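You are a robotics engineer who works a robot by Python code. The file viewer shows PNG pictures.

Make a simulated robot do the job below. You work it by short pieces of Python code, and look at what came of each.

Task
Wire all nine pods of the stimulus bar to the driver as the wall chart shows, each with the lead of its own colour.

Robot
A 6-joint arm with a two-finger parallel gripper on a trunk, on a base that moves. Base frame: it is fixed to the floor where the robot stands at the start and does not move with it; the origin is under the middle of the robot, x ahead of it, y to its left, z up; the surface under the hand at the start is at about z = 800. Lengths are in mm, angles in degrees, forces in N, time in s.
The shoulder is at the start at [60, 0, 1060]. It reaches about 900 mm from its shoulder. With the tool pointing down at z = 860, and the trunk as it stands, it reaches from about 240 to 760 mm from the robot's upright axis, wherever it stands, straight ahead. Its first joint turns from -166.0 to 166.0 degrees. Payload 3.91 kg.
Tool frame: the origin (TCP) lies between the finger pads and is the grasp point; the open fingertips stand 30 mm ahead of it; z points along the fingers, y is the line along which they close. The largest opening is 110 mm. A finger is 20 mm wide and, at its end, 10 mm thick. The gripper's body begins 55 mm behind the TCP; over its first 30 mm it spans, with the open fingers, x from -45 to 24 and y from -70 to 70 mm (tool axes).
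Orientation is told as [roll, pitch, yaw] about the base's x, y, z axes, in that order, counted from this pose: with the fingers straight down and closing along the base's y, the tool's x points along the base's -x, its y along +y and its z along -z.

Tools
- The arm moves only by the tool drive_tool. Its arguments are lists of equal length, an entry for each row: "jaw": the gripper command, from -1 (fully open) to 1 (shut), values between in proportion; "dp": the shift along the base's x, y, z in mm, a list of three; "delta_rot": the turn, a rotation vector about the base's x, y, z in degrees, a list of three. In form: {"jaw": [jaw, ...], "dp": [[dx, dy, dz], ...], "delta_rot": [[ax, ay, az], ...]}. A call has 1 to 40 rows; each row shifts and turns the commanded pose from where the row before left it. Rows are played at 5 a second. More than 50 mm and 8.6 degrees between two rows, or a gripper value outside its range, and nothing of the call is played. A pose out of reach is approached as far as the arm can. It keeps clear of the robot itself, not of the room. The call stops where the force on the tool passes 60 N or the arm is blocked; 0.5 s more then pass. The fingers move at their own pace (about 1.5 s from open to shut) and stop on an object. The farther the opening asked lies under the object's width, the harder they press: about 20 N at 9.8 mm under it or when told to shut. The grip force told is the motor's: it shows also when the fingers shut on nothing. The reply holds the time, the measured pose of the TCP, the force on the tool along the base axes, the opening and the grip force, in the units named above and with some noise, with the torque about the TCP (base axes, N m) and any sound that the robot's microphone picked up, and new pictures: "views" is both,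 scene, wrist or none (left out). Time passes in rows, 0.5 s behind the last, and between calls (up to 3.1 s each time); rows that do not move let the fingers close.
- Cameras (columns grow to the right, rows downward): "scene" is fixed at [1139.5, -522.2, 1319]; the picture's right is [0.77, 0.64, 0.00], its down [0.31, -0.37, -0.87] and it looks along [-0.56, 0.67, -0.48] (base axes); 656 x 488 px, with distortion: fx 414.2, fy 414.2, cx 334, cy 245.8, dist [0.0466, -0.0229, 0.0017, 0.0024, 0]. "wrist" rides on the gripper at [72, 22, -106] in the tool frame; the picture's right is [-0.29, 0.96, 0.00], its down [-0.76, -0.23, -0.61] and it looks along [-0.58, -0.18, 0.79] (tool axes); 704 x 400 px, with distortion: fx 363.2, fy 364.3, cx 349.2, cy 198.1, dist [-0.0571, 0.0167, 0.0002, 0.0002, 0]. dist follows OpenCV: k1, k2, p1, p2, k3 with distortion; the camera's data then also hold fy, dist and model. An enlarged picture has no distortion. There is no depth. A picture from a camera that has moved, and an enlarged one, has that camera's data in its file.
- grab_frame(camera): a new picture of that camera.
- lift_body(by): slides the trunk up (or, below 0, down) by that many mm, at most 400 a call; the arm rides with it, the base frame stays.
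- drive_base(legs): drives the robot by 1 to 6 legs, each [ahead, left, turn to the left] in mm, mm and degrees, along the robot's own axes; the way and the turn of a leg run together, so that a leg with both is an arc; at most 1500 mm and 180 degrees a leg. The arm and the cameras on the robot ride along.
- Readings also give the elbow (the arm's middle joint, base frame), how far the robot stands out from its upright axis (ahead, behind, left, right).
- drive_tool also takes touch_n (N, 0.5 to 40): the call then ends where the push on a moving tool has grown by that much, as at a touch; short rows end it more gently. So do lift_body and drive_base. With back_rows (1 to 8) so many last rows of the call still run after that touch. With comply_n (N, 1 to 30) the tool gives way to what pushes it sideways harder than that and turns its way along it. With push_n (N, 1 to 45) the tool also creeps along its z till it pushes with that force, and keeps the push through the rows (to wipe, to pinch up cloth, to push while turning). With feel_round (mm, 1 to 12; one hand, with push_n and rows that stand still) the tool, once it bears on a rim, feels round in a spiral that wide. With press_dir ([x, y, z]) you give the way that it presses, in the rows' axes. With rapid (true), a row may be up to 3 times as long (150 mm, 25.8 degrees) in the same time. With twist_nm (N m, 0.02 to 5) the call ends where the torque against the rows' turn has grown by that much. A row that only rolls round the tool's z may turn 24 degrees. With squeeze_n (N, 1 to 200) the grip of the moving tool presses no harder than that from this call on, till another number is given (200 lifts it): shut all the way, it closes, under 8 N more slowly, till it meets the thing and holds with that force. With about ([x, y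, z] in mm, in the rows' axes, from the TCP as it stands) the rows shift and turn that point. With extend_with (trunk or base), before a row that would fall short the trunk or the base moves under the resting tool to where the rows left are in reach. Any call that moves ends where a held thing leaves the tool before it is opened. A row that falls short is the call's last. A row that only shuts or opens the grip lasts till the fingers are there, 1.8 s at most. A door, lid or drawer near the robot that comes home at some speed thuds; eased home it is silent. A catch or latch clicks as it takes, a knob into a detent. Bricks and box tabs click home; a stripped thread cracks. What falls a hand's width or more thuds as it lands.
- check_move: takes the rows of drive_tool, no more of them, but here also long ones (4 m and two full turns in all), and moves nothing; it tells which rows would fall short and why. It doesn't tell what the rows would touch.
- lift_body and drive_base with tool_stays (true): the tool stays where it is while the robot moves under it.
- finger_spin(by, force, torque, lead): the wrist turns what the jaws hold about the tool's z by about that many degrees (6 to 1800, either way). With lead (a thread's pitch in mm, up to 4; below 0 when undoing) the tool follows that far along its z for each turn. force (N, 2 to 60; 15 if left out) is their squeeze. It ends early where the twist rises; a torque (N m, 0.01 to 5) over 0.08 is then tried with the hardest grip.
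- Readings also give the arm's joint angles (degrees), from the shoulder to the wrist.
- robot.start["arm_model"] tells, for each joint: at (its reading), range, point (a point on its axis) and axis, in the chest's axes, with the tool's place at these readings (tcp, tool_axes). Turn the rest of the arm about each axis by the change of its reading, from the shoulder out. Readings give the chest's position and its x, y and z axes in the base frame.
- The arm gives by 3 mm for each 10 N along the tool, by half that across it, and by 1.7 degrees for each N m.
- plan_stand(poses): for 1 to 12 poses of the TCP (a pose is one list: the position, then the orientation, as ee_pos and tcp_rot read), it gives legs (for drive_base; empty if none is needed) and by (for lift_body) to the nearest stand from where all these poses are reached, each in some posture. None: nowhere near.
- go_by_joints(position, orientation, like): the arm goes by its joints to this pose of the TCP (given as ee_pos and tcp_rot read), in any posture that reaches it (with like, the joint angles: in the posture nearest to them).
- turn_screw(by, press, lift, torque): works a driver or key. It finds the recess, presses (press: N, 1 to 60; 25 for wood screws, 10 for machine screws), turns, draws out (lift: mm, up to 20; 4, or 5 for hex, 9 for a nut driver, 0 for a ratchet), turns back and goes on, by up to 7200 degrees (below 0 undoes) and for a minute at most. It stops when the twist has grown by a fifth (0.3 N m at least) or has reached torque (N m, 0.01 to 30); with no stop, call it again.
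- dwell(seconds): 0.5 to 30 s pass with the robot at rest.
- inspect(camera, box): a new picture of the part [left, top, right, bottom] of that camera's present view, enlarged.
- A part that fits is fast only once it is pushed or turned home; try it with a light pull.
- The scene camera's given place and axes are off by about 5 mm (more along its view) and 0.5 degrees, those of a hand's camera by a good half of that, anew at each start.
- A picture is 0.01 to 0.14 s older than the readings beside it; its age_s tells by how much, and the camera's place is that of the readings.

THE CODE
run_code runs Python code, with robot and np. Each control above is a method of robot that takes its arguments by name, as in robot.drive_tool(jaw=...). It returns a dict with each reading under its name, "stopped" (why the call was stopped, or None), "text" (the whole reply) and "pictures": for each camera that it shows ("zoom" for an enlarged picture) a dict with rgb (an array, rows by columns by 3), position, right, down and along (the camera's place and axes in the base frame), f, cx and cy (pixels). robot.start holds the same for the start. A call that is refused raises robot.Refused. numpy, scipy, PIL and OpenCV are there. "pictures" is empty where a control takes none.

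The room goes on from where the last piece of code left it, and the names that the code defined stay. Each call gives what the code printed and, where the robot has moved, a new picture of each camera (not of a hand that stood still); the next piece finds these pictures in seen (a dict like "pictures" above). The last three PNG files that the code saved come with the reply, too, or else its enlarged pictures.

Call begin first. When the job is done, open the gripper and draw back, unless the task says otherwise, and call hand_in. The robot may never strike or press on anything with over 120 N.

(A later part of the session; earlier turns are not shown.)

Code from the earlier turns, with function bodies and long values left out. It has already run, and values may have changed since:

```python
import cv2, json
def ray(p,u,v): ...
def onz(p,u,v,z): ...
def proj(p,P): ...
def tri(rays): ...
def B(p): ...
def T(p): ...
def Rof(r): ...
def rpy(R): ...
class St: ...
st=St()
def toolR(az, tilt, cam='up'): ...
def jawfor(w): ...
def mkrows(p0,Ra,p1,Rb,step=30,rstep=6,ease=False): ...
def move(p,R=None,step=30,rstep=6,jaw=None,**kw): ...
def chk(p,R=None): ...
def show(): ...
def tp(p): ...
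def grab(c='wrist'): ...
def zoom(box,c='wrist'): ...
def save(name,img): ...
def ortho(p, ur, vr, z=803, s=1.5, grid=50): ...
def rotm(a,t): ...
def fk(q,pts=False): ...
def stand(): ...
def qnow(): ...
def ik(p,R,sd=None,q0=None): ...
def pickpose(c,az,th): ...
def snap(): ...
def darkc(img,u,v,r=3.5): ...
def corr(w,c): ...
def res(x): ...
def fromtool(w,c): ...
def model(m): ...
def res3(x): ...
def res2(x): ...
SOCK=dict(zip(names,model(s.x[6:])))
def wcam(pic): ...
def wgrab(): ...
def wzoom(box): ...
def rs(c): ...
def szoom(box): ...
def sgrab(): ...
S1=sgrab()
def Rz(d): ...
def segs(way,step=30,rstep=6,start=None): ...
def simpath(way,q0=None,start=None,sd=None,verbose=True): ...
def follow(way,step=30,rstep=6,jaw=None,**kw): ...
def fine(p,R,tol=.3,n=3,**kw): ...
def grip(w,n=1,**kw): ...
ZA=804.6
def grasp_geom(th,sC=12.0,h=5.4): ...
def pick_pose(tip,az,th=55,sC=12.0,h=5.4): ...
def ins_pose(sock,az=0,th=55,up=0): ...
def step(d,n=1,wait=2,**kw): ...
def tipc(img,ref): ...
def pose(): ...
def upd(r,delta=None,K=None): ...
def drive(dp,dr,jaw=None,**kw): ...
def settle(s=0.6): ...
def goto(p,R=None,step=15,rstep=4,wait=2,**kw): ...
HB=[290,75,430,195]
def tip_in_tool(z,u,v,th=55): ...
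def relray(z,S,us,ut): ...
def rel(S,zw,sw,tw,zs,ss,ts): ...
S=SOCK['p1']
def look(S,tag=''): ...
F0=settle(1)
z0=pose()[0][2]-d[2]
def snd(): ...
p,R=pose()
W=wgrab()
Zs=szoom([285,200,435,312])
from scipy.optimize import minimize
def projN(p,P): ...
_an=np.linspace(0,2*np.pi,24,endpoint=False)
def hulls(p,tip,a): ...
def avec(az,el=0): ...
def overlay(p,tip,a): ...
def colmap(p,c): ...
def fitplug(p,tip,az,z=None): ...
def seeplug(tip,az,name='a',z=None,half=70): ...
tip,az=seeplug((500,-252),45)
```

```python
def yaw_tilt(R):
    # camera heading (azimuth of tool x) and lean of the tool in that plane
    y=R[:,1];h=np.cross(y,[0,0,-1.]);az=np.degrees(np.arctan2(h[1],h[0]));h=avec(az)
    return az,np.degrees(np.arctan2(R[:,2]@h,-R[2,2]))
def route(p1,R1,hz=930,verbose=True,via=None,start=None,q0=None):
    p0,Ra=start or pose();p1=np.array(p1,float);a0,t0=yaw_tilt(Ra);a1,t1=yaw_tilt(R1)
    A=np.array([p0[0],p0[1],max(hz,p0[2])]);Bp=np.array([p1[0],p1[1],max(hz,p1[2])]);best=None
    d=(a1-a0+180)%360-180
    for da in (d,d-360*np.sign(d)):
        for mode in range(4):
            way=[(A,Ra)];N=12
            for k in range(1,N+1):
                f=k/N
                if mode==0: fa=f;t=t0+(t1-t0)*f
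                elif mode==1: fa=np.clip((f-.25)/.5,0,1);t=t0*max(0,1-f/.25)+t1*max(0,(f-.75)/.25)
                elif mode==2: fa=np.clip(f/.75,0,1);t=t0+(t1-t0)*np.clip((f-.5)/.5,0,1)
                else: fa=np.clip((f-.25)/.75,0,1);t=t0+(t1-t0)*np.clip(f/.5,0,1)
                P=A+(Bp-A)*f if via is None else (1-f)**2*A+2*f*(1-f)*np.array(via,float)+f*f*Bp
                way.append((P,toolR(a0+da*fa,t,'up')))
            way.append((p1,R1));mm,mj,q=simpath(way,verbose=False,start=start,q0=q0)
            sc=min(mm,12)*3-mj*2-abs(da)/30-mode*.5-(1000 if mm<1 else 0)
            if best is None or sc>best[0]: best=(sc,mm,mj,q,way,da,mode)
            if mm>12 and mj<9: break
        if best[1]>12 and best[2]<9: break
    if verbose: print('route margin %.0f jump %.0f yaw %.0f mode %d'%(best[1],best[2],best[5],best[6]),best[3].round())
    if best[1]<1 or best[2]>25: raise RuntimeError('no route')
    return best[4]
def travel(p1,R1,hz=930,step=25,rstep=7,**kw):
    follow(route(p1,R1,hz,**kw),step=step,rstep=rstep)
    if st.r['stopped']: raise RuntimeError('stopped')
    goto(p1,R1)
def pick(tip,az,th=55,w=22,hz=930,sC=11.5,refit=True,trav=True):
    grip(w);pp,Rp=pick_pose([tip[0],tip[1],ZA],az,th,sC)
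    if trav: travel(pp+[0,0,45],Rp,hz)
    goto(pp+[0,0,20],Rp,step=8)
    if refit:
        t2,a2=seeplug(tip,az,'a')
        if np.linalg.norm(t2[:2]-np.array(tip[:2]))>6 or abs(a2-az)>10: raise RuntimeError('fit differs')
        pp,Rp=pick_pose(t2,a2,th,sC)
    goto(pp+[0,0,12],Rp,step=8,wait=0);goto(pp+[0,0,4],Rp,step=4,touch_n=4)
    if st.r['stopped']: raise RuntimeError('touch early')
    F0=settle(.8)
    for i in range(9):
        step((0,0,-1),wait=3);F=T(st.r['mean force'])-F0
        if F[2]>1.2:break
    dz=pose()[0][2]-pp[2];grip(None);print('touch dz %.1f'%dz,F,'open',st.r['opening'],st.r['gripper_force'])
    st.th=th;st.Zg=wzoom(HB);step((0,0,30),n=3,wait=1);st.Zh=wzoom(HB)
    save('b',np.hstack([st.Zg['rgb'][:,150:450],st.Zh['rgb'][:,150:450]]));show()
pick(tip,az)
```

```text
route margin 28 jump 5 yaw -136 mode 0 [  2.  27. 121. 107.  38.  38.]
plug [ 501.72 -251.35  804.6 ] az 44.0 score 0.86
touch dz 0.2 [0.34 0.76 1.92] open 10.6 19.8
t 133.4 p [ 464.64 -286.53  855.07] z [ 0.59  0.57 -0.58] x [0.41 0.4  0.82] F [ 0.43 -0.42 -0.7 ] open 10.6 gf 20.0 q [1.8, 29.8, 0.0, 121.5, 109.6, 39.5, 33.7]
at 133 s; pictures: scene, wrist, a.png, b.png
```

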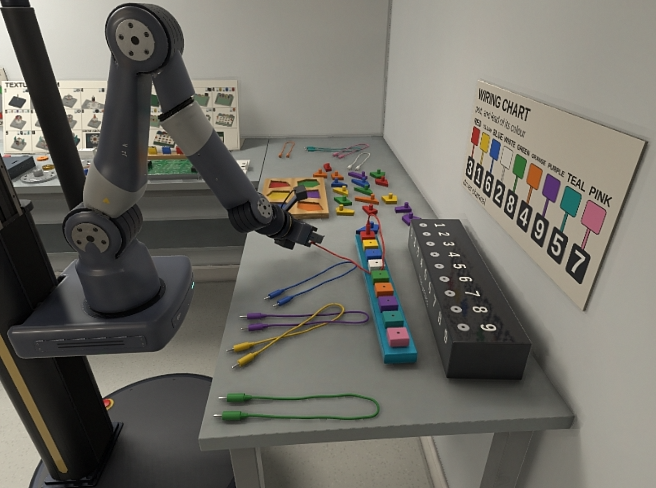

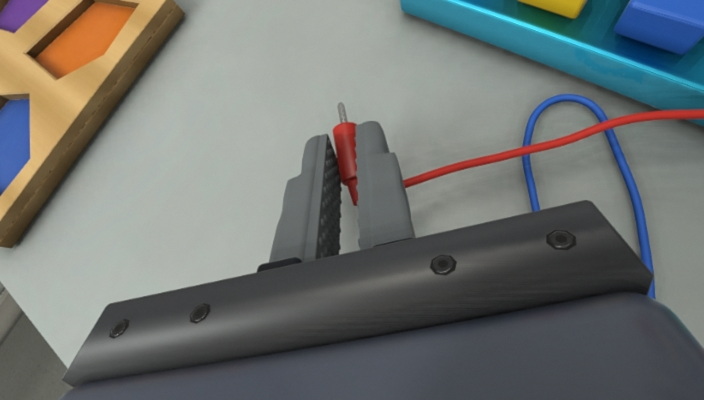

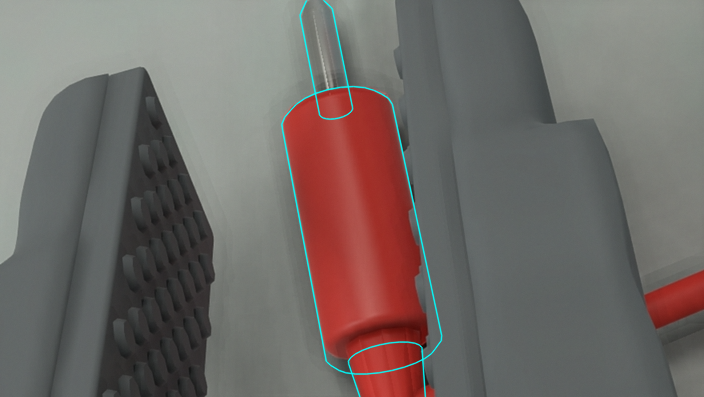

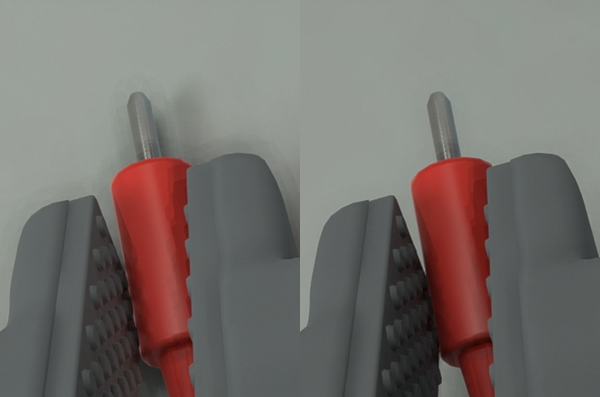

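```python
TT=tip_in_tool(st.Zh,286,94);print(TT)
def insp(S,up,az=0):
    R=toolR(az,90-st.th,'down');return np.array(S)+[0,0,up]-R@TT,R
p,R=pose()
follow([((520,-370,940),R),((540,-360,1000),R)],step=15,touch_n=3);show()
S=SOCK['d3'];pi_,Ri=insp(S,10)
travel((590,-340,1150),Ri,hz=1000);show()
Zs=szoom([260,60,500,300]);save('a',Zs['rgb'])
```

```text
[12.28 -0.53 51.35]
t 141.6 p [ 540.47 -359.94  999.5 ] z [ 0.58  0.57 -0.57] x [0.41 0.4  0.82] F [0.28 0.14 0.2 ] open 10.6 gf 20.1 q [12.5, 19.9, 0.0, 98.5, 66.8, 48.9, 81.0]
route margin 14 jump 3 yaw 136 mode 0 [-8. 18. 65. -4. 62.  8.]
t 147.8 p [ 589.94 -340.56 1149.34] z [ 0.57  0.01 -0.82] x [-0.82 -0.   -0.57] F [ 0.41  0.63 -0.02] open 10.6 gf 20.0 q [-7.3, 18.0, 0.0, 65.2, -3.8, 62.1, 6.7]
at 148 s; pictures: scene, wrist, a.png
```

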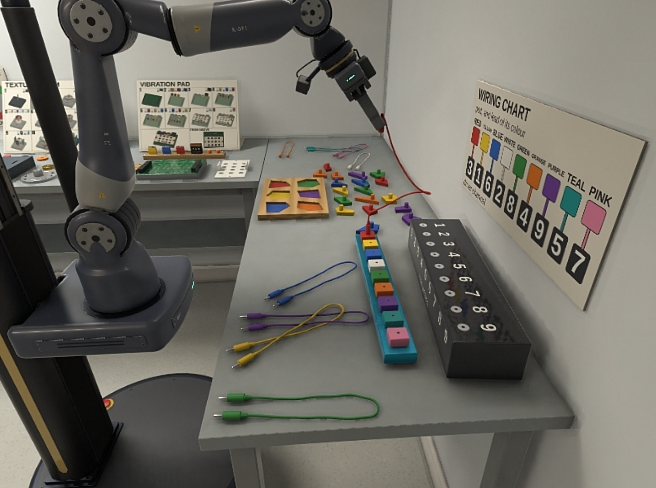

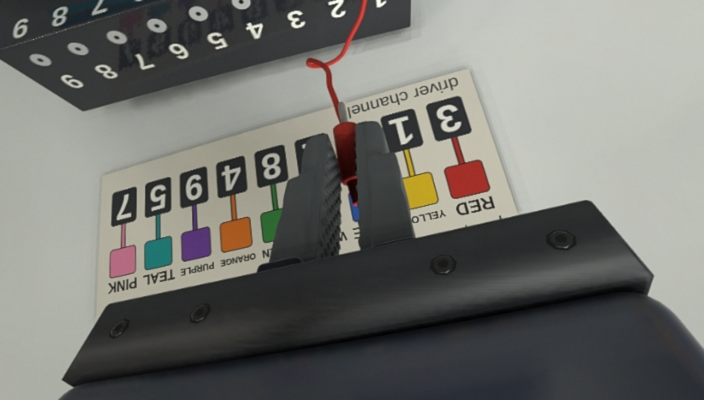

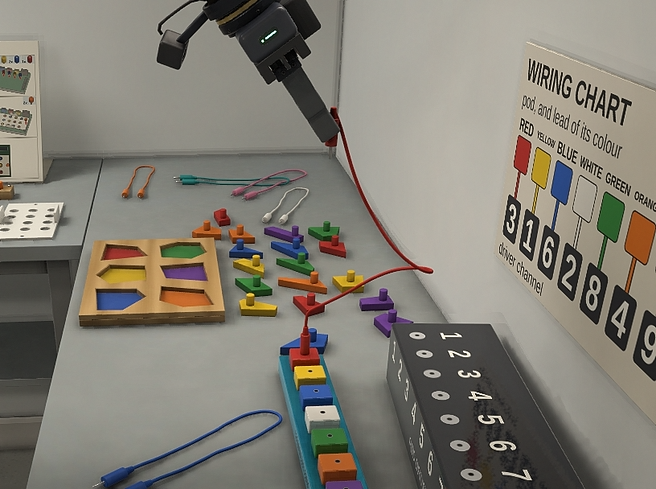

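```python
ims=[]
for P in [(610,-400,1080),(630,-410,1010),(670,-400,970)]:
    goto(P,Ri,step=15);ims.append(szoom([300,130,520,330])['rgb'][:,50:600]);show()
save('a',np.hstack(ims))
```

```text
t 149.8 p [ 610.16 -400.08 1079.45] z [ 0.58  0.   -0.82] x [-0.82  0.   -0.58] F [-0.22 -0.01 -0.32] open 10.6 gf 19.7 q [0.5, 21.5, 0.0, 72.4, 1.1, 51.1, -1.7]
t 151.5 p [ 630.78 -410.18 1010.55] z [ 0.58  0.   -0.82] x [-0.82  0.   -0.58] F [-0.02  0.21 -0.54] open 10.6 gf 20.2 q [1.6, 27.2, 0.0, 76.7, 2.3, 41.2, -3.7]
t 152.9 p [ 670.16 -400.    970.03] z [ 0.57 -0.01 -0.82] x [-0.82 -0.   -0.57] F [ 0.56 -0.06 -0.11] open 10.6 gf 20.6 q [0.0, 35.2, 0.0, 71.7, 0.2, 38.2, -1.1]
at 153 s; pictures: scene, wrist, a.png
```

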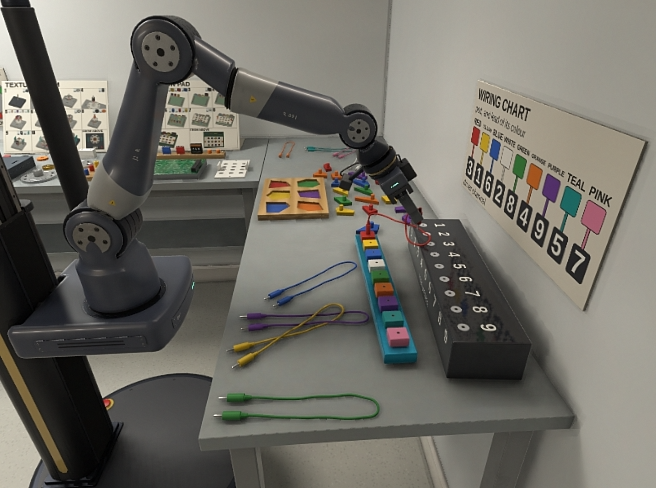

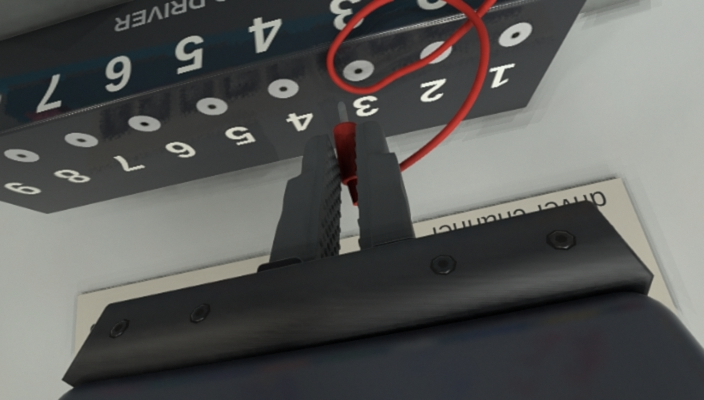

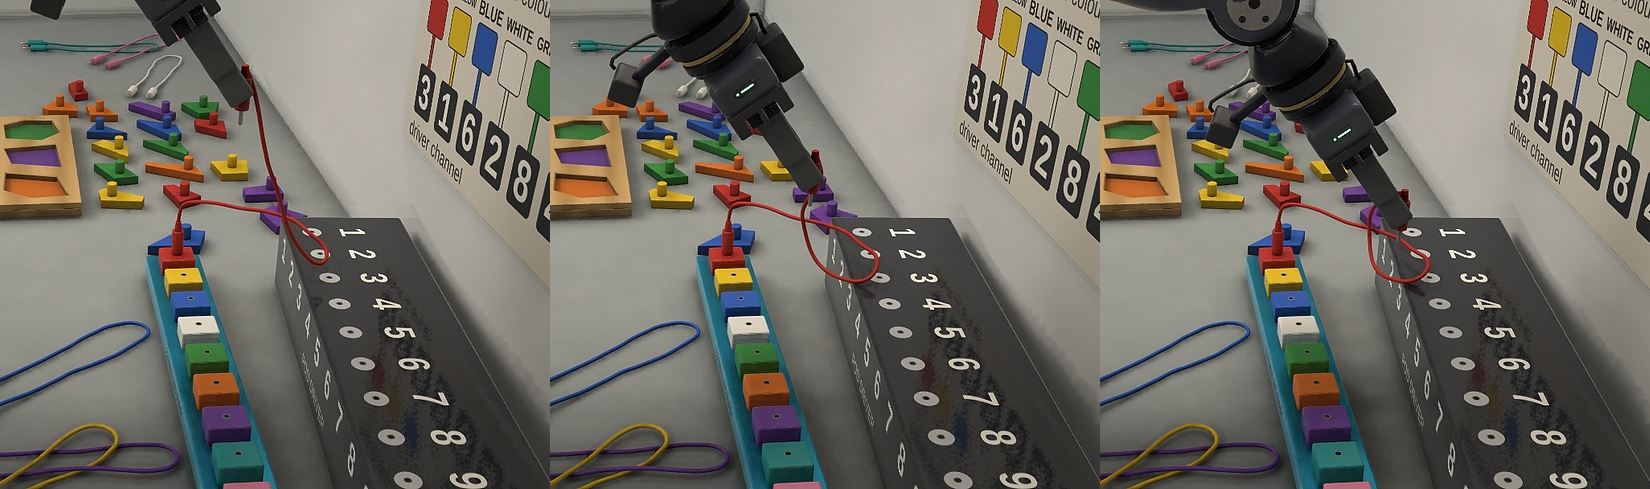

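```python
ims=[]
def sv(box=[310,170,490,340]): 
    z=szoom(box)['rgb'];return cv2.resize(z[:,60:600],None,fx=.75,fy=.75,interpolation=cv2.INTER_AREA)
for P in [(590,-450,980),(590,-520,960),(630,-500,920),(640,-440,925)]:
    goto(P,Ri,step=12);ims.append(sv());show()
save('a',np.hstack(ims))
```

```text
t 155.0 p [ 590.46 -450.73  979.17] z [ 0.57 -0.   -0.82] x [-0.82  0.   -0.57] F [-0.26 -0.04 -0.29] open 10.6 gf 20.5 q [7.4, 23.8, 0.0, 87.2, 8.4, 34.8, -13.6]
t 157.3 p [ 589.48 -520.12  959.78] z [ 0.58  0.   -0.82] x [-0.82 -0.   -0.58] F [ 0.09 -0.05 -0.16] open 10.6 gf 20.2 q [16.4, 27.4, 0.0, 86.0, 18.0, 33.9, -29.3]
t 159.0 p [ 630.35 -499.92  919.84] z [ 0.58  0.   -0.82] x [-0.82  0.   -0.58] F [-0.32 -0.36 -0.11] open 10.6 gf 20.9 q [12.5, 35.0, 0.0, 81.9, 15.9, 29.6, -24.9]
t 160.7 p [ 639.68 -439.82  926.21] z [ 0.57 -0.   -0.82] x [-0.82  0.   -0.57] F [-0.09 -0.36  0.09] open 10.6 gf 19.8 q [5.1, 34.4, 0.0, 81.3, 6.9, 29.9, -10.9]
at 161 s; pictures: scene, wrist, a.png
```

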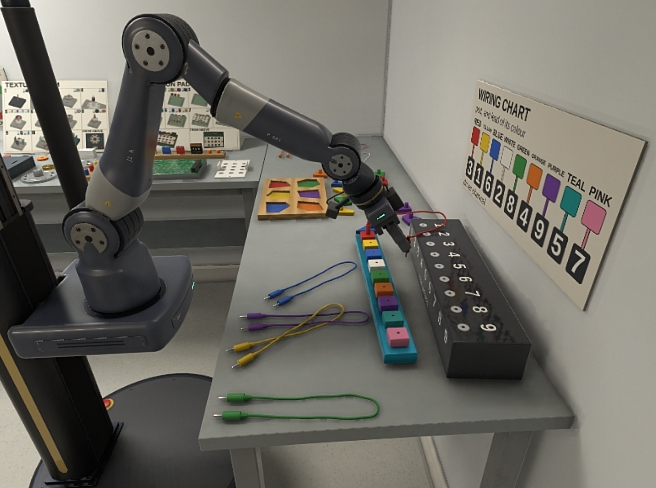

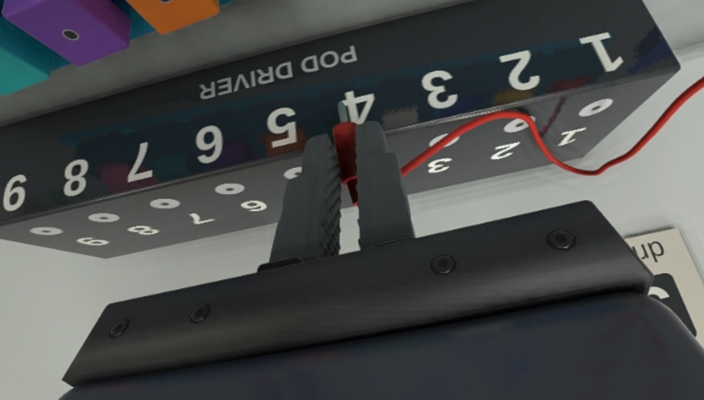

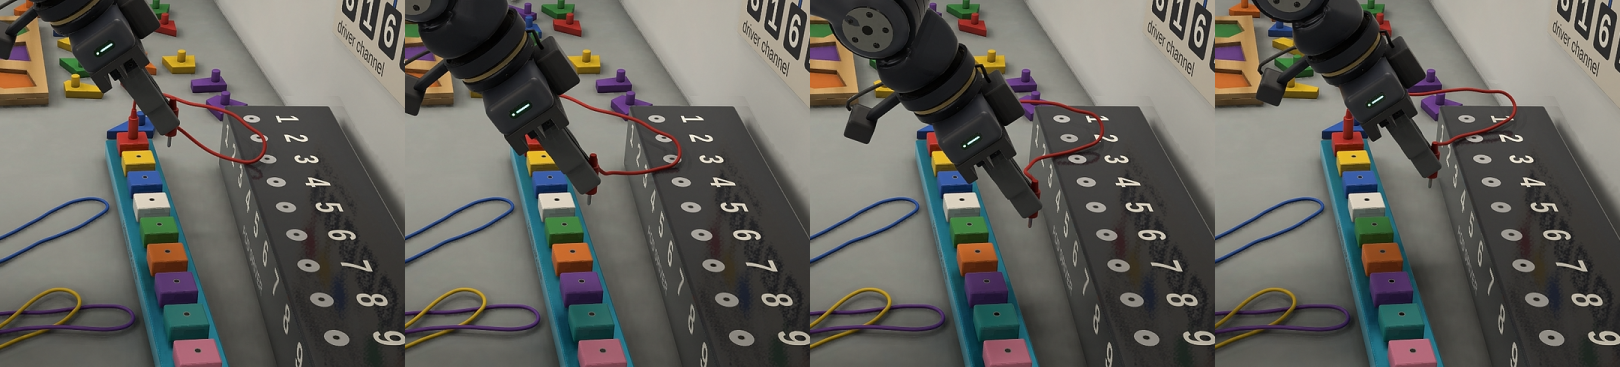

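```python
IB=[290,65,400,128]
def look(S):
    zw=wzoom(IB);u=proj(S1,S);zs=szoom([u[0]-55,u[1]-48,u[0]+55,u[1]+34]);p,R=pose()
    c=zs['rgb'][220:320,278:378];c=cv2.resize(c,None,fx=4,fy=4,interpolation=cv2.INTER_CUBIC)
    f=lambda x:(np.array(x)-[278,220])*4+1.5+[400,0]
    g=lambda x:np.array(x)-[130,0]
    print('wrist sock',g(proj(zw,S)),'tip',g(proj(zw,p+R@TT)),'scene sock',f(proj(zs,S)),'tip',f(proj(zs,p+R@TT)))
    a=np.zeros((400,400,3),np.uint8);a[:min(400,zw['rgb'].shape[0])]=zw['rgb'][:400,130:530]
    save('b',np.hstack([a,c]));st.zw,st.zs,st.S=zw,zs,np.array(S)
def off(sw,tw,ss,ts):
    f=lambda x:(np.array(x,float)-1.5-[400,0])/4+[278,220]
    g=lambda x:np.array(x,float)+[130,0]
    d,e=rel(st.S,st.zw,g(sw),g(tw),st.zs,f(ss),f(ts));print('offset',d,'miss %.2f'%e);return d
pi_,Ri=insp(S,6)
goto((650,-430,960),Ri,step=12,wait=0);goto(pi_+[0,0,20],Ri,step=12,wait=0);goto(pi_,Ri,step=5);show()
save('a',szoom([310,170,490,340])['rgb']);look(S)
```

```text
t 165.7 p [ 704.8  -392.47  933.49] z [ 0.57  0.   -0.82] x [-0.82 -0.   -0.57] F [-0.08  0.09 -0.01] open 10.6 gf 20.2 q [-0.7, 42.5, 0.0, 66.5, 0.2, 35.9, -0.3]
wrist sock [183.83 168.64] tip [191.62 239.98] scene sock [613.71 272.82] tip [621.64 215.84]
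at 166 s; pictures: scene, wrist, a.png, b.png
```

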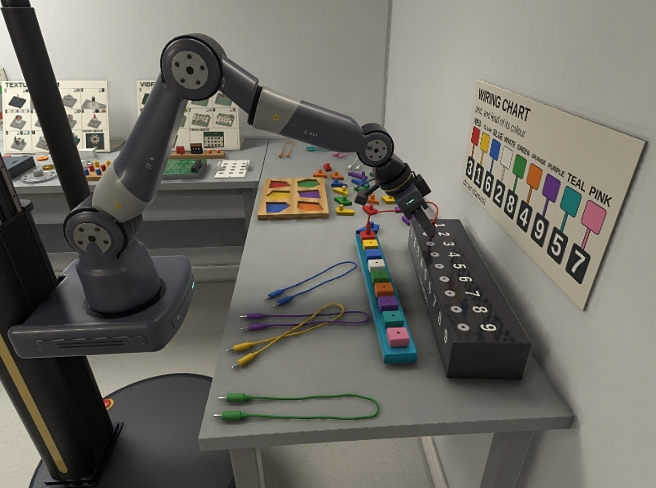

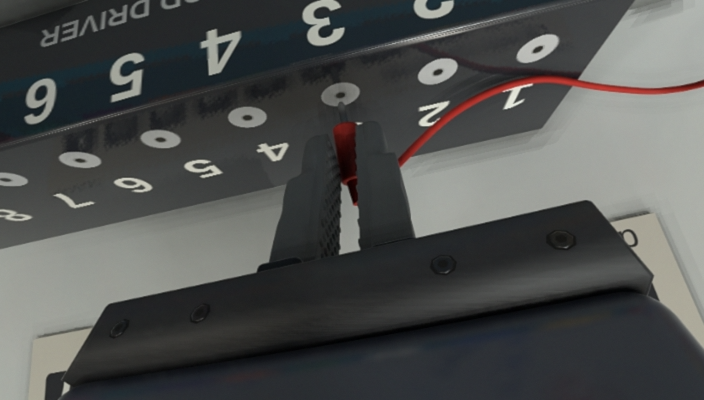

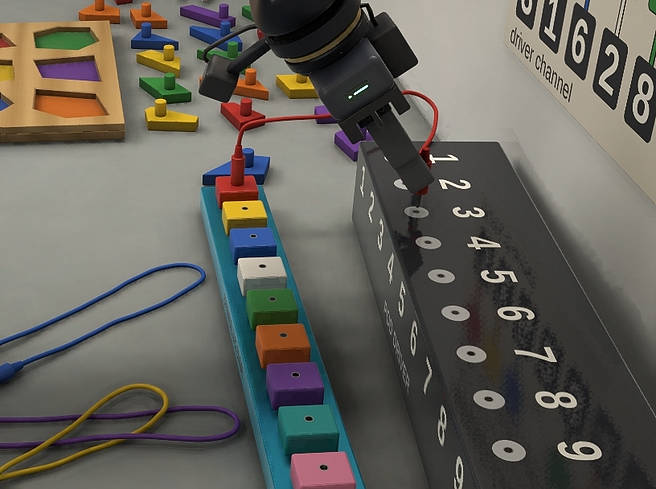

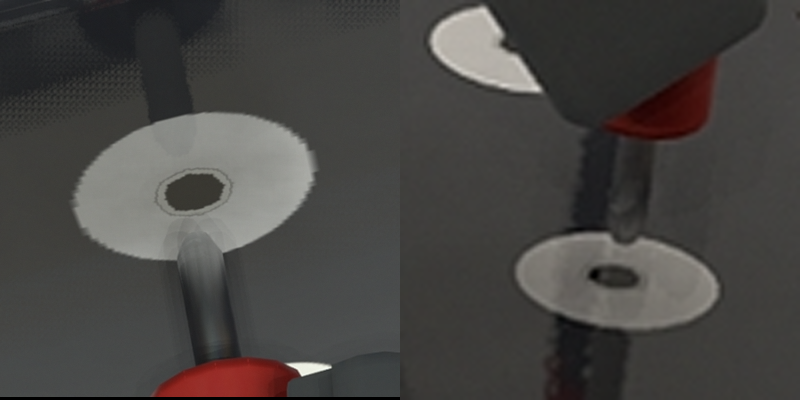

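```python
def insert(d,fmax=16):
    F0=settle(.8);z0=pose()[0][2]-d[2];snapd=False
    step((-d[0],-d[1],-d[2]+1),n=2,wait=2);log=[]
    for i in range(22):
        step((0,0,-1.5),wait=3);F=T(st.r['mean force'])-F0;dep=z0-pose()[0][2];s_=snd();snapd|=any('snap' in x for x in s_)
        log.append('%.1f:%.0f,%.0f,%.1f%s'%(dep,*F,'*'+str(s_) if s_ else ''))
        if F[2]>fmax or np.hypot(*F[:2])>7 or (dep<5 and F[2]>5):break
    print(' | '.join(log));print('snap',snapd);st.F0=F0;return snapd
def release(back=30,w=20):
    step((0,0,3),wait=2);grip(w);p,R=pose();h=R[:,2]*[1,1,0];h/=np.linalg.norm(h)
    goto(p-R[:,2]*back-15*h,step=8,wait=0)
d=off((194,191),(191,236),(614,276),(624,243))
ok=insert(d);look(S)
if ok: release();show()
```

```text
offset [ 0.18 -0.85  3.77] miss 0.16
0.5:0,-0,-0.4 | 1.9:0,-1,1.2 | 3.3:0,-2,1.9 | 4.9:0,-2,2.8 | 5.9:0,-2,3.8 | 7.2:1,-2,3.0 | 8.2:0,-2,4.5 | 9.0:1,-2,5.7 | 10.0:-2,-2,7.3 | 10.9:-2,-2,8.6 | 12.0:-2,-2,10.4 | 13.2:0,-2,8.2*['heard: snap'] | 14.4:0,-2,8.4 | 15.3:-1,-2,9.7 | 15.9:-4,-1,13.5 | 16.3:-1,-1,15.1 | 16.7:-1,-2,16.8
snap True
wrist sock [220.07 407.3 ] tip [191.62 239.98] scene sock [613.71 272.82] tip [592.46 401.17]
t 186.6 p [ 671.53 -392.01  931.9 ] z [ 0.58  0.01 -0.82] x [-0.82 -0.   -0.58] F [ 0.   -0.42  0.1 ] open 20.0 gf 0.0 q [-0.6, 37.8, 0.0, 74.9, 1.0, 31.9, -1.3]
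at 187 s; pictures: scene, wrist, b.png
```

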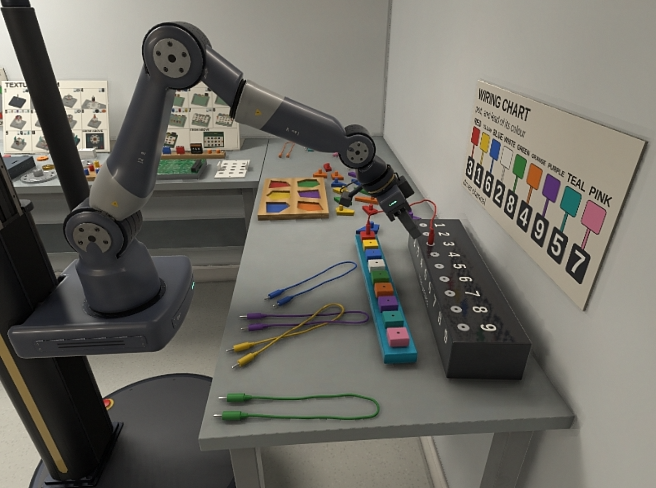

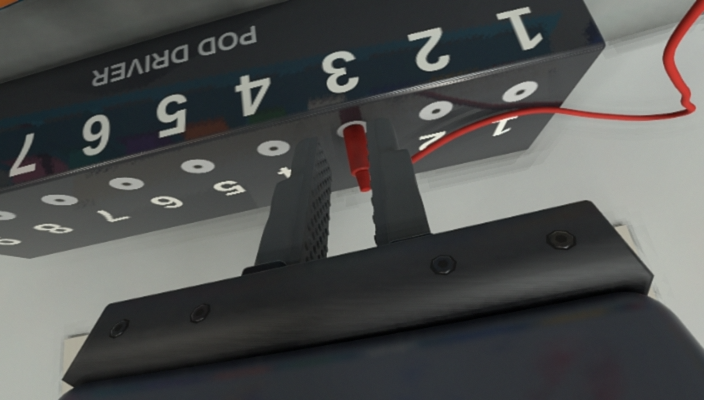

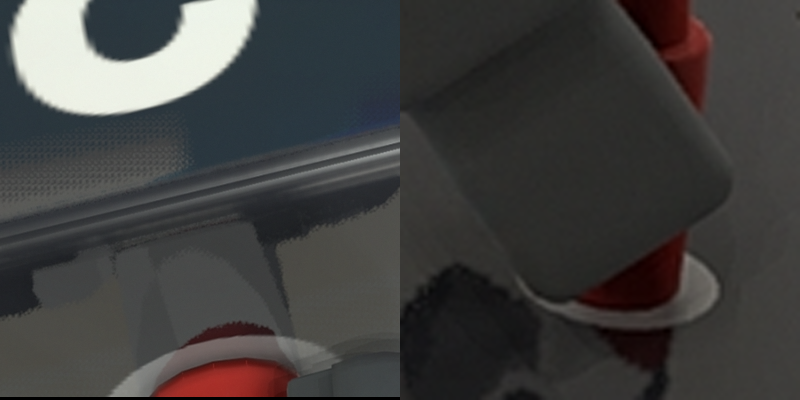

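```python
goto(pose()[0]+[-60,-30,50],step=15,wait=0)
travel((400,-580,980),toolR(0,-15,'down'),hz=980);settle()
W=wgrab();save('a',ortho(W,(290,600),(-780,-400),z=ZA,s=2.4))
save('b',szoom([215,285,385,400])['rgb']);save('c',szoom([330,170,480,290])['rgb'])
```

```text
route margin 26 jump 3 yaw -0 mode 0 [ 25.  25.  80.  -6.  89. -24.]
at 194 s; pictures: scene, wrist, a.png, b.png, c.png
```

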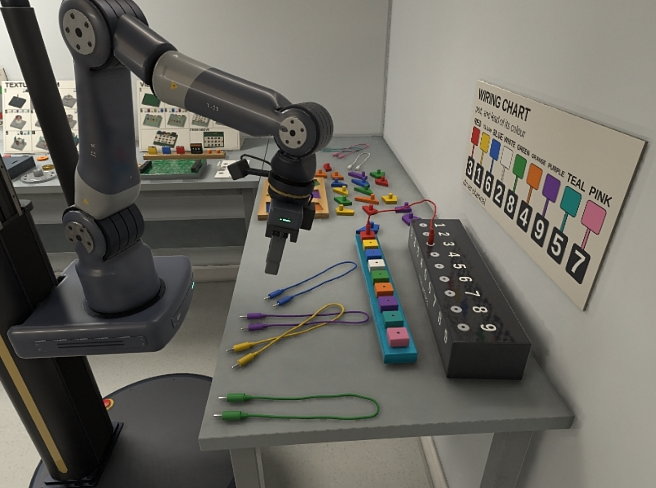

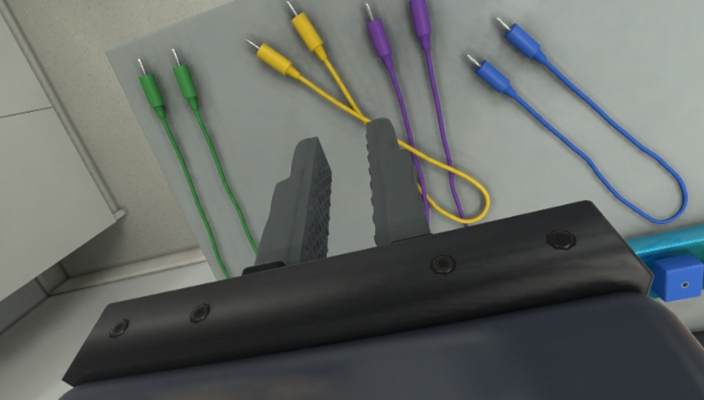

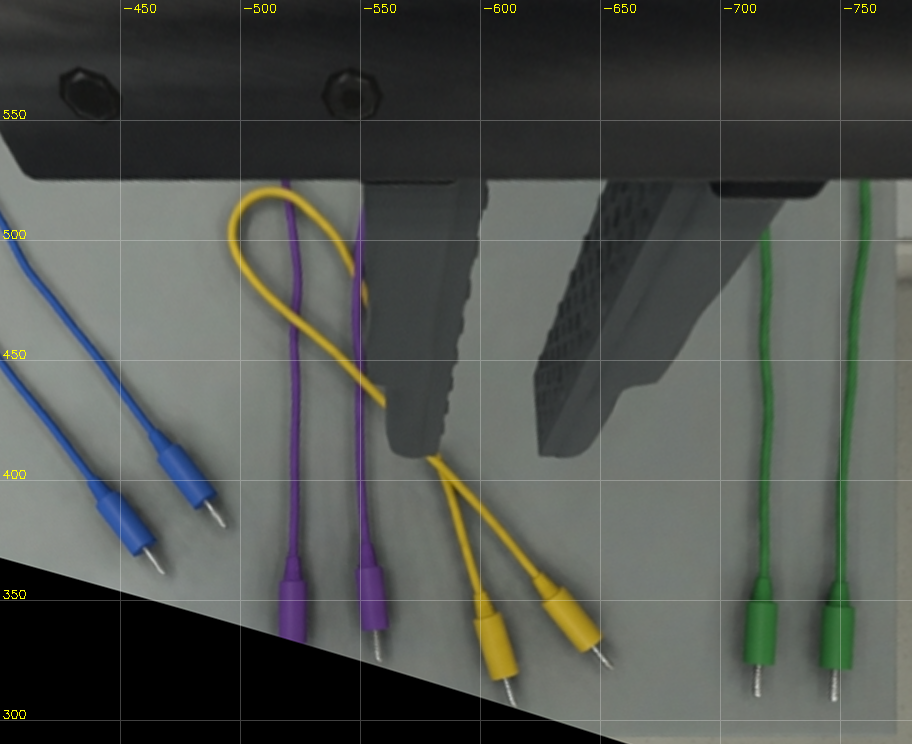

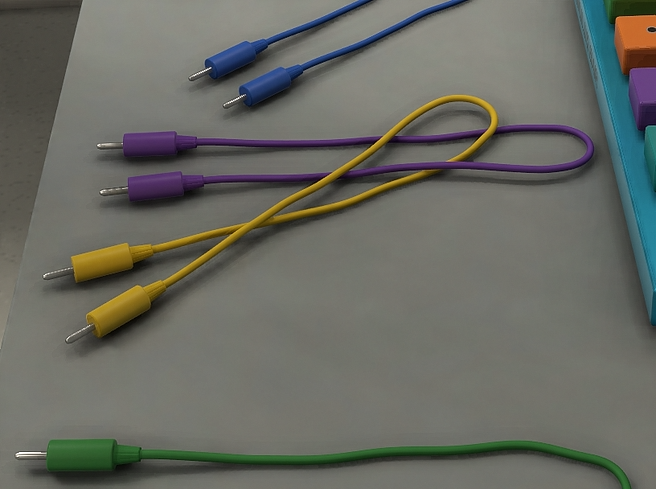

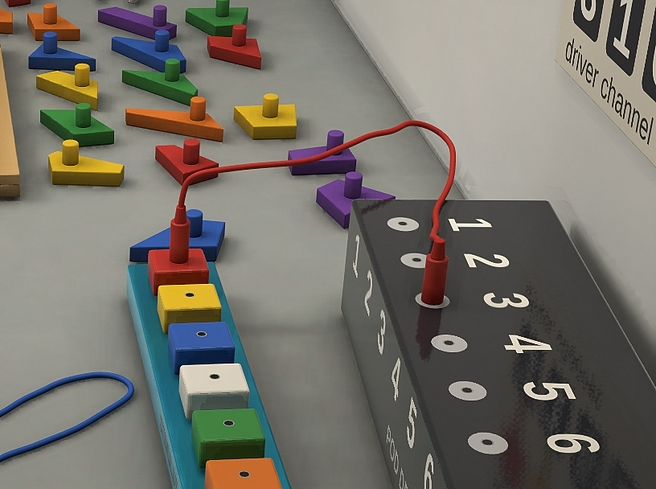

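```python
goto((480,-560,920),toolR(0,-10,'down'),step=20);settle()
W=wgrab();u=proj(W,(465,-545,802));print(u);save('a',wzoom([u[0]-130,max(0,u[1]-74),u[0]+130,max(0,u[1]-74)+148])['rgb'])
save('b',szoom([265,285,365,360])['rgb'])
```

```text
[374.74  78.56]
at 196 s; pictures: scene, wrist, a.png, b.png
```

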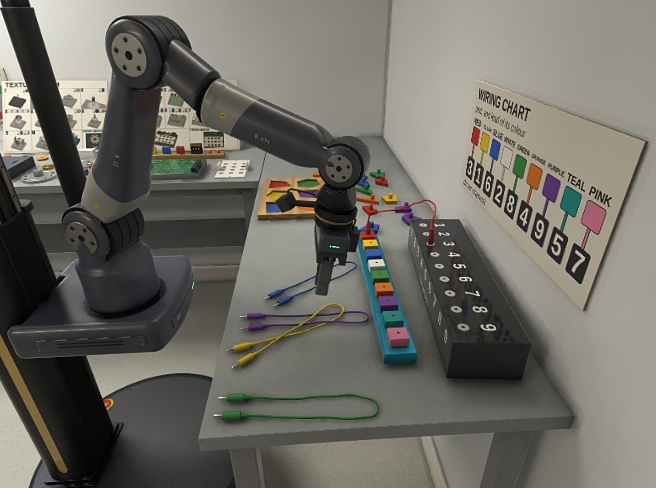

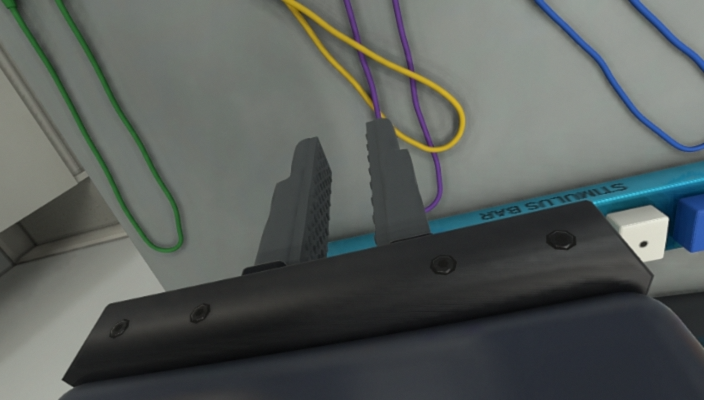

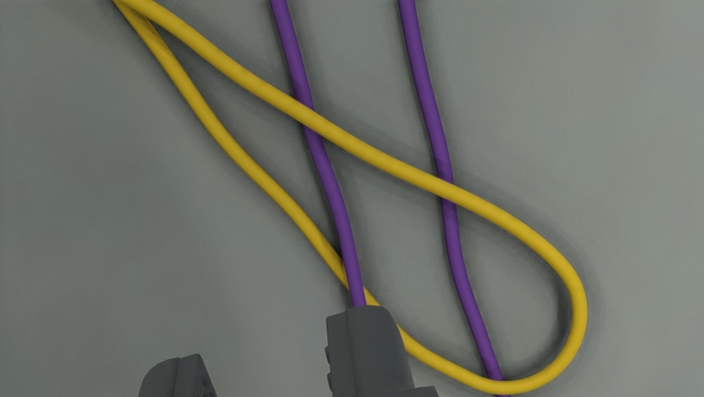

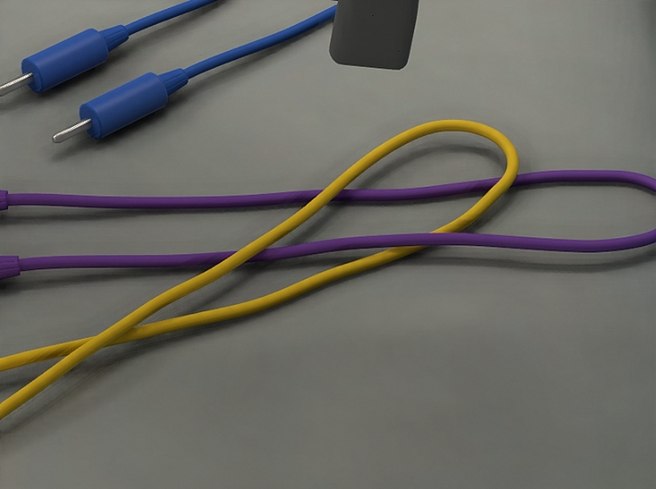

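```python
goto((385,-620,950),toolR(0,-10,'down'),step=20);settle()
tip,az=seeplug((321,-655),-139,'c')
pick(tip,az,hz=900)
```

```text
plug [ 322.83 -654.    804.6 ] az -141.3 score 0.93
route margin 24 jump 2 yaw 39 mode 0 [ 15.  43.  89. -42.  88. -37.]
plug [ 320.49 -655.13  804.6 ] az -141.8 score 0.89
touch dz 0.2 [-1.91 -0.41  2.08] open 10.8 19.9
t 212.4 p [ 359.64 -624.62  854.88] z [-0.64 -0.51 -0.57] x [-0.45 -0.35  0.82] F [ 1.2 -0.2 -0.7] open 10.8 gf 19.9 q [15.8, 45.1, 0.0, 89.2, -42.2, 86.4, -35.8]
at 212 s; pictures: scene, wrist, c.png, a.png, b.png
```

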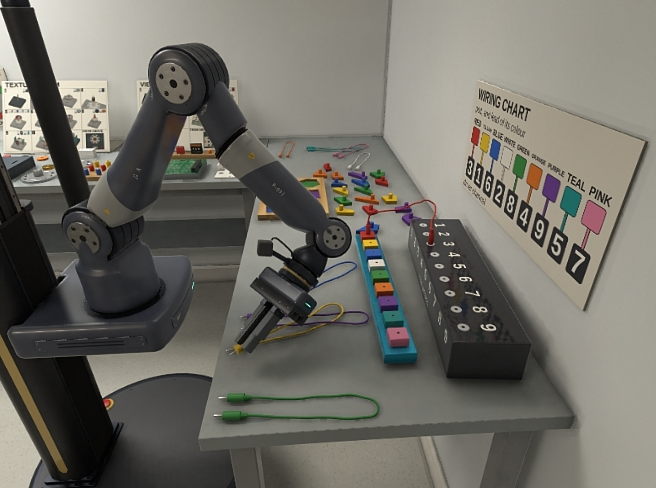

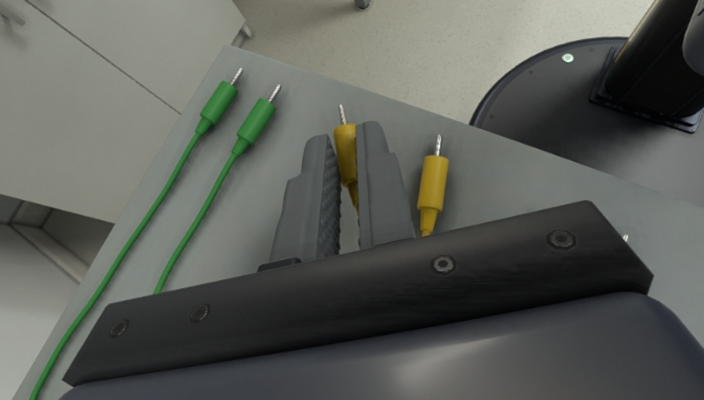

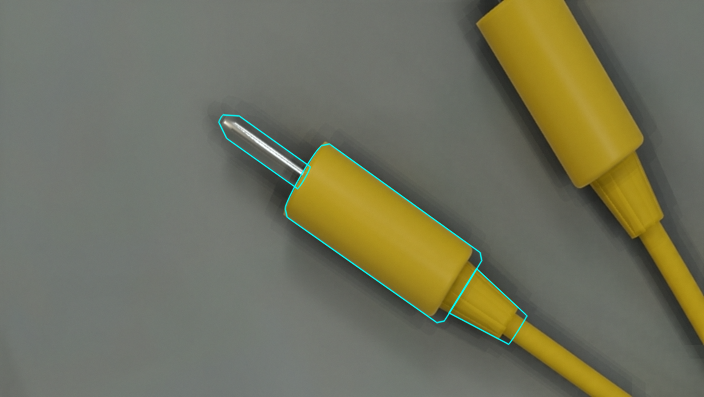

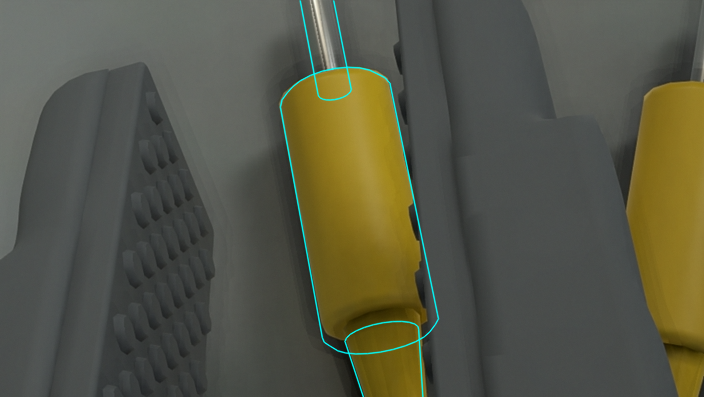

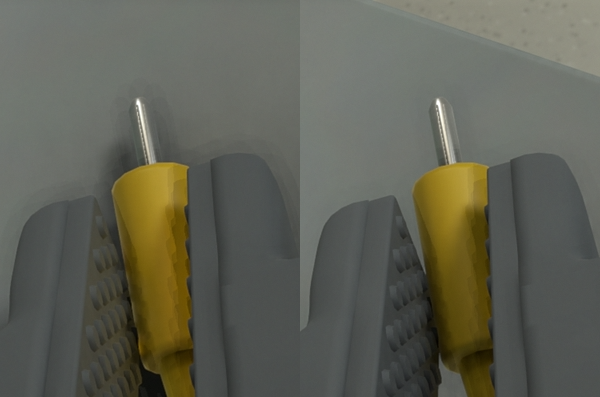

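```python
TT=tip_in_tool(st.Zh,287,98);print(TT)
S=SOCK['p2'];pi_,Ri=insp(S,6)
FB=[215,190,425,400]
ims=[]
def sv(box=FB):
    z=szoom(box)['rgb'];return cv2.resize(z[:,80:580],None,fx=.8,fy=.8,interpolation=cv2.INTER_AREA)
travel((420,-570,1000),Ri,hz=900,step=15,rstep=6);ims.append(sv())
for P in [(460,-450,1030),(480,-330,1000),(490,-230,960)]:
    goto(P,Ri,step=12);ims.append(sv());show()
save('a',np.hstack(ims))
```

```text
[11.89 -0.5  50.8 ]
route margin 24 jump 3 yaw -38 mode 0 [ 35.   5. 106.  29.  43. -53.]
t 222.1 p [ 460.63 -449.91 1029.67] z [ 0.57  0.   -0.82] x [-0.82  0.   -0.57] F [ 0.09  0.52 -1.14] open 10.8 gf 20.3 q [10.7, 1.3, 0.0, 104.0, 10.5, 40.8, -17.4]
t 225.0 p [ 480.44 -329.41 1001.1 ] z [ 0.57 -0.   -0.82] x [-0.82  0.   -0.57] F [ 0.24  0.1  -0.49] open 10.8 gf 19.8 q [-12.0, 6.3, 0.0, 104.3, -10.8, 35.3, 18.1]
t 227.7 p [ 490.28 -229.65  959.23] z [ 0.57 -0.   -0.82] x [-0.82 -0.01 -0.57] F [ 0.12  0.42 -0.33] open 10.8 gf 20.6 q [-27.8, 16.0, 0.0, 101.6, -27.9, 33.7, 45.8]
at 228 s; pictures: scene, wrist, a.png
```

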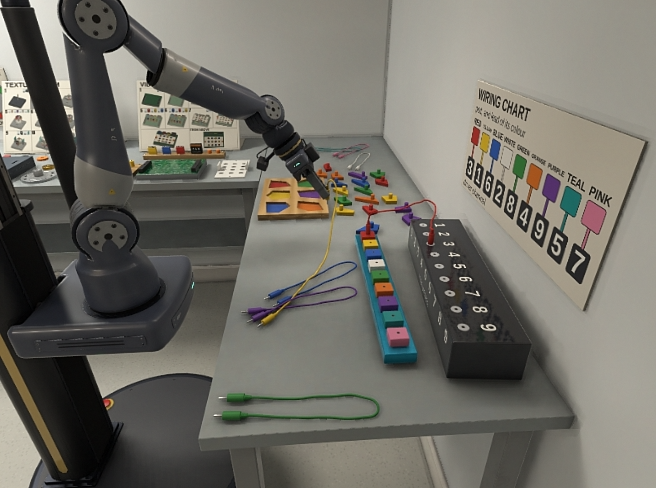

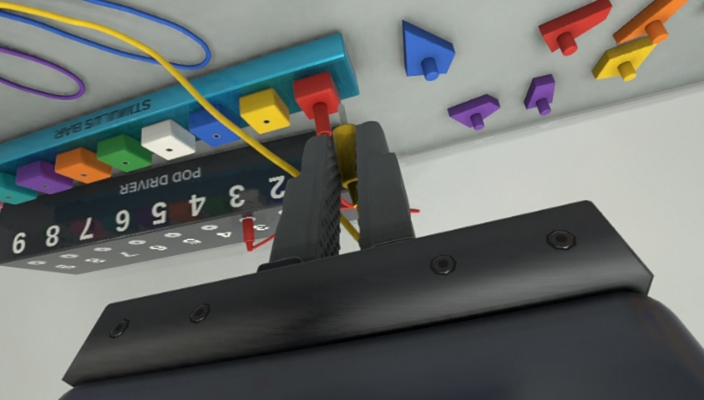

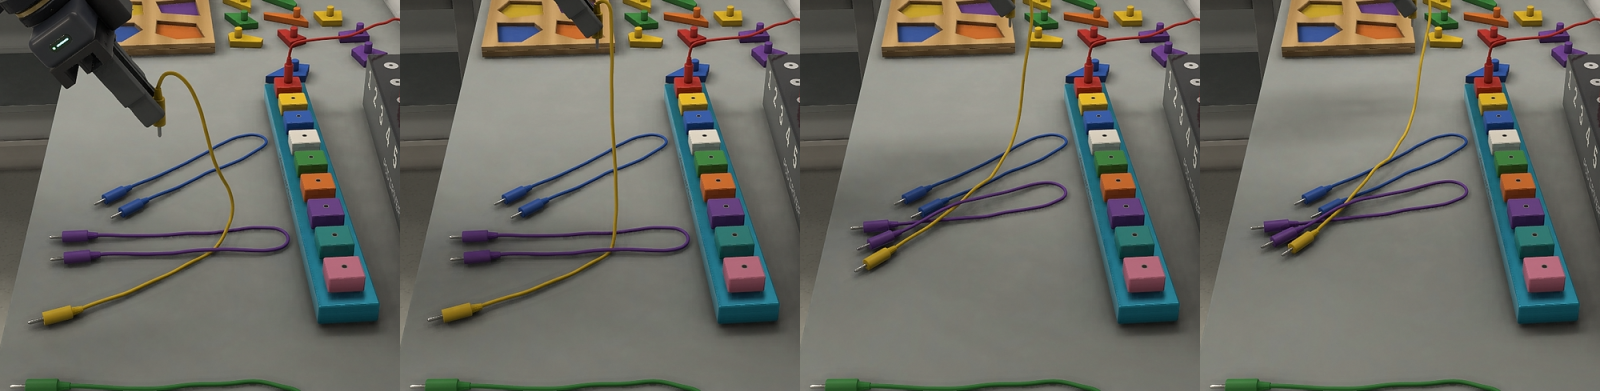

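```python
ims=[]
FB2=[225,235,365,375]
ims.append(sv(FB2))
for P in [(480,-300,1080),(470,-340,1170),(470,-340,1230)]:
    goto(P,Ri,step=10);ims.append(sv(FB2));show()
save('a',np.hstack(ims))
```

```text
t 231.1 p [ 479.4  -300.36 1080.83] z [ 0.57  0.   -0.82] x [-0.82  0.   -0.57] F [-0.58 -0.13 -0.54] open 10.8 gf 19.6 q [-17.2, 3.0, 0.0, 93.3, -12.0, 50.4, 21.2]
t 233.6 p [ 469.89 -340.75 1170.5 ] z [ 0.57 -0.   -0.82] x [-0.82  0.   -0.57] F [-0.31 -0.6  -0.61] open 10.8 gf 20.2 q [-10.3, -0.6, 0.0, 81.4, -5.9, 64.6, 10.3]
t 236.0 p [ 470.   -339.63 1229.85] z [ 0.58  0.   -0.82] x [-0.82  0.   -0.58] F [-0.09  0.28 -0.28] open 10.8 gf 20.2 q [-10.8, 0.7, 0.0, 70.3, -5.9, 74.1, 9.7]
at 237 s; pictures: scene, wrist, a.png
```

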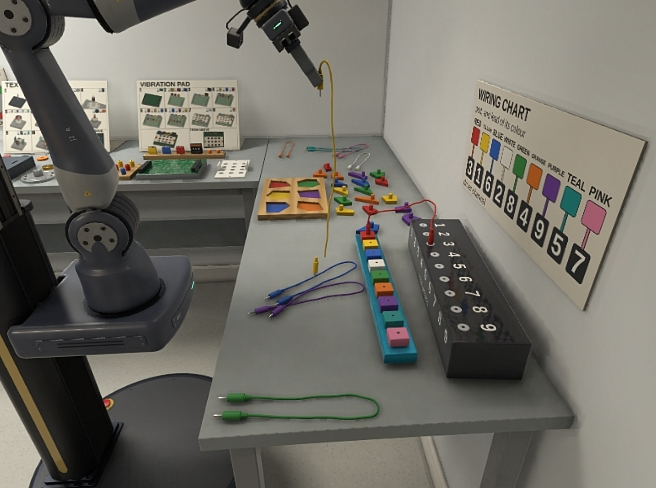

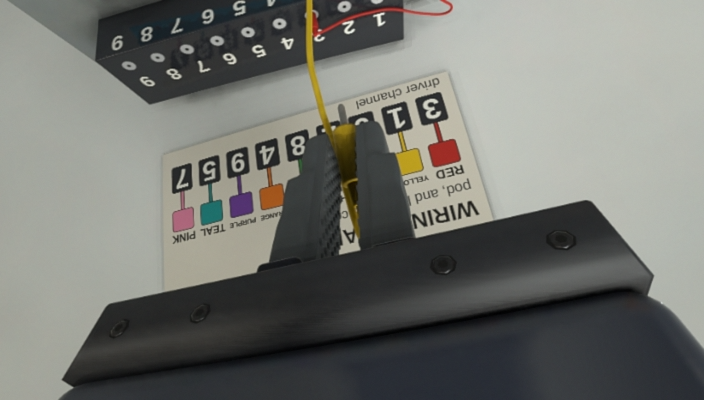

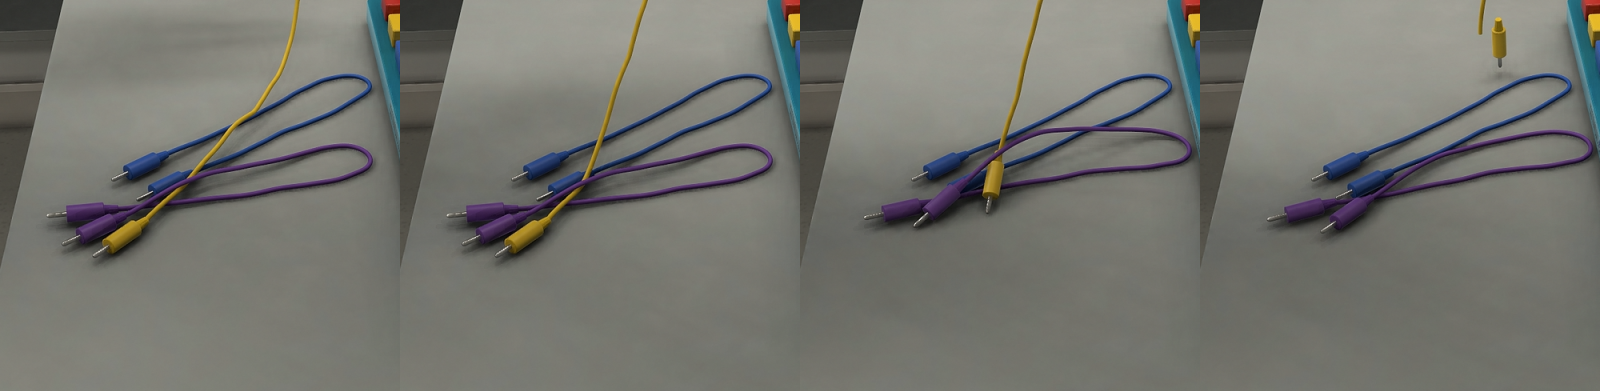

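```python
ims=[]
for i in range(4):
    settle(1.5);ims.append(sv([275,215,375,315]));print(snd())
save('a',np.hstack(ims))
```

```text
[]
[]
[]
[]
at 249 s; pictures: scene, wrist, a.png
```

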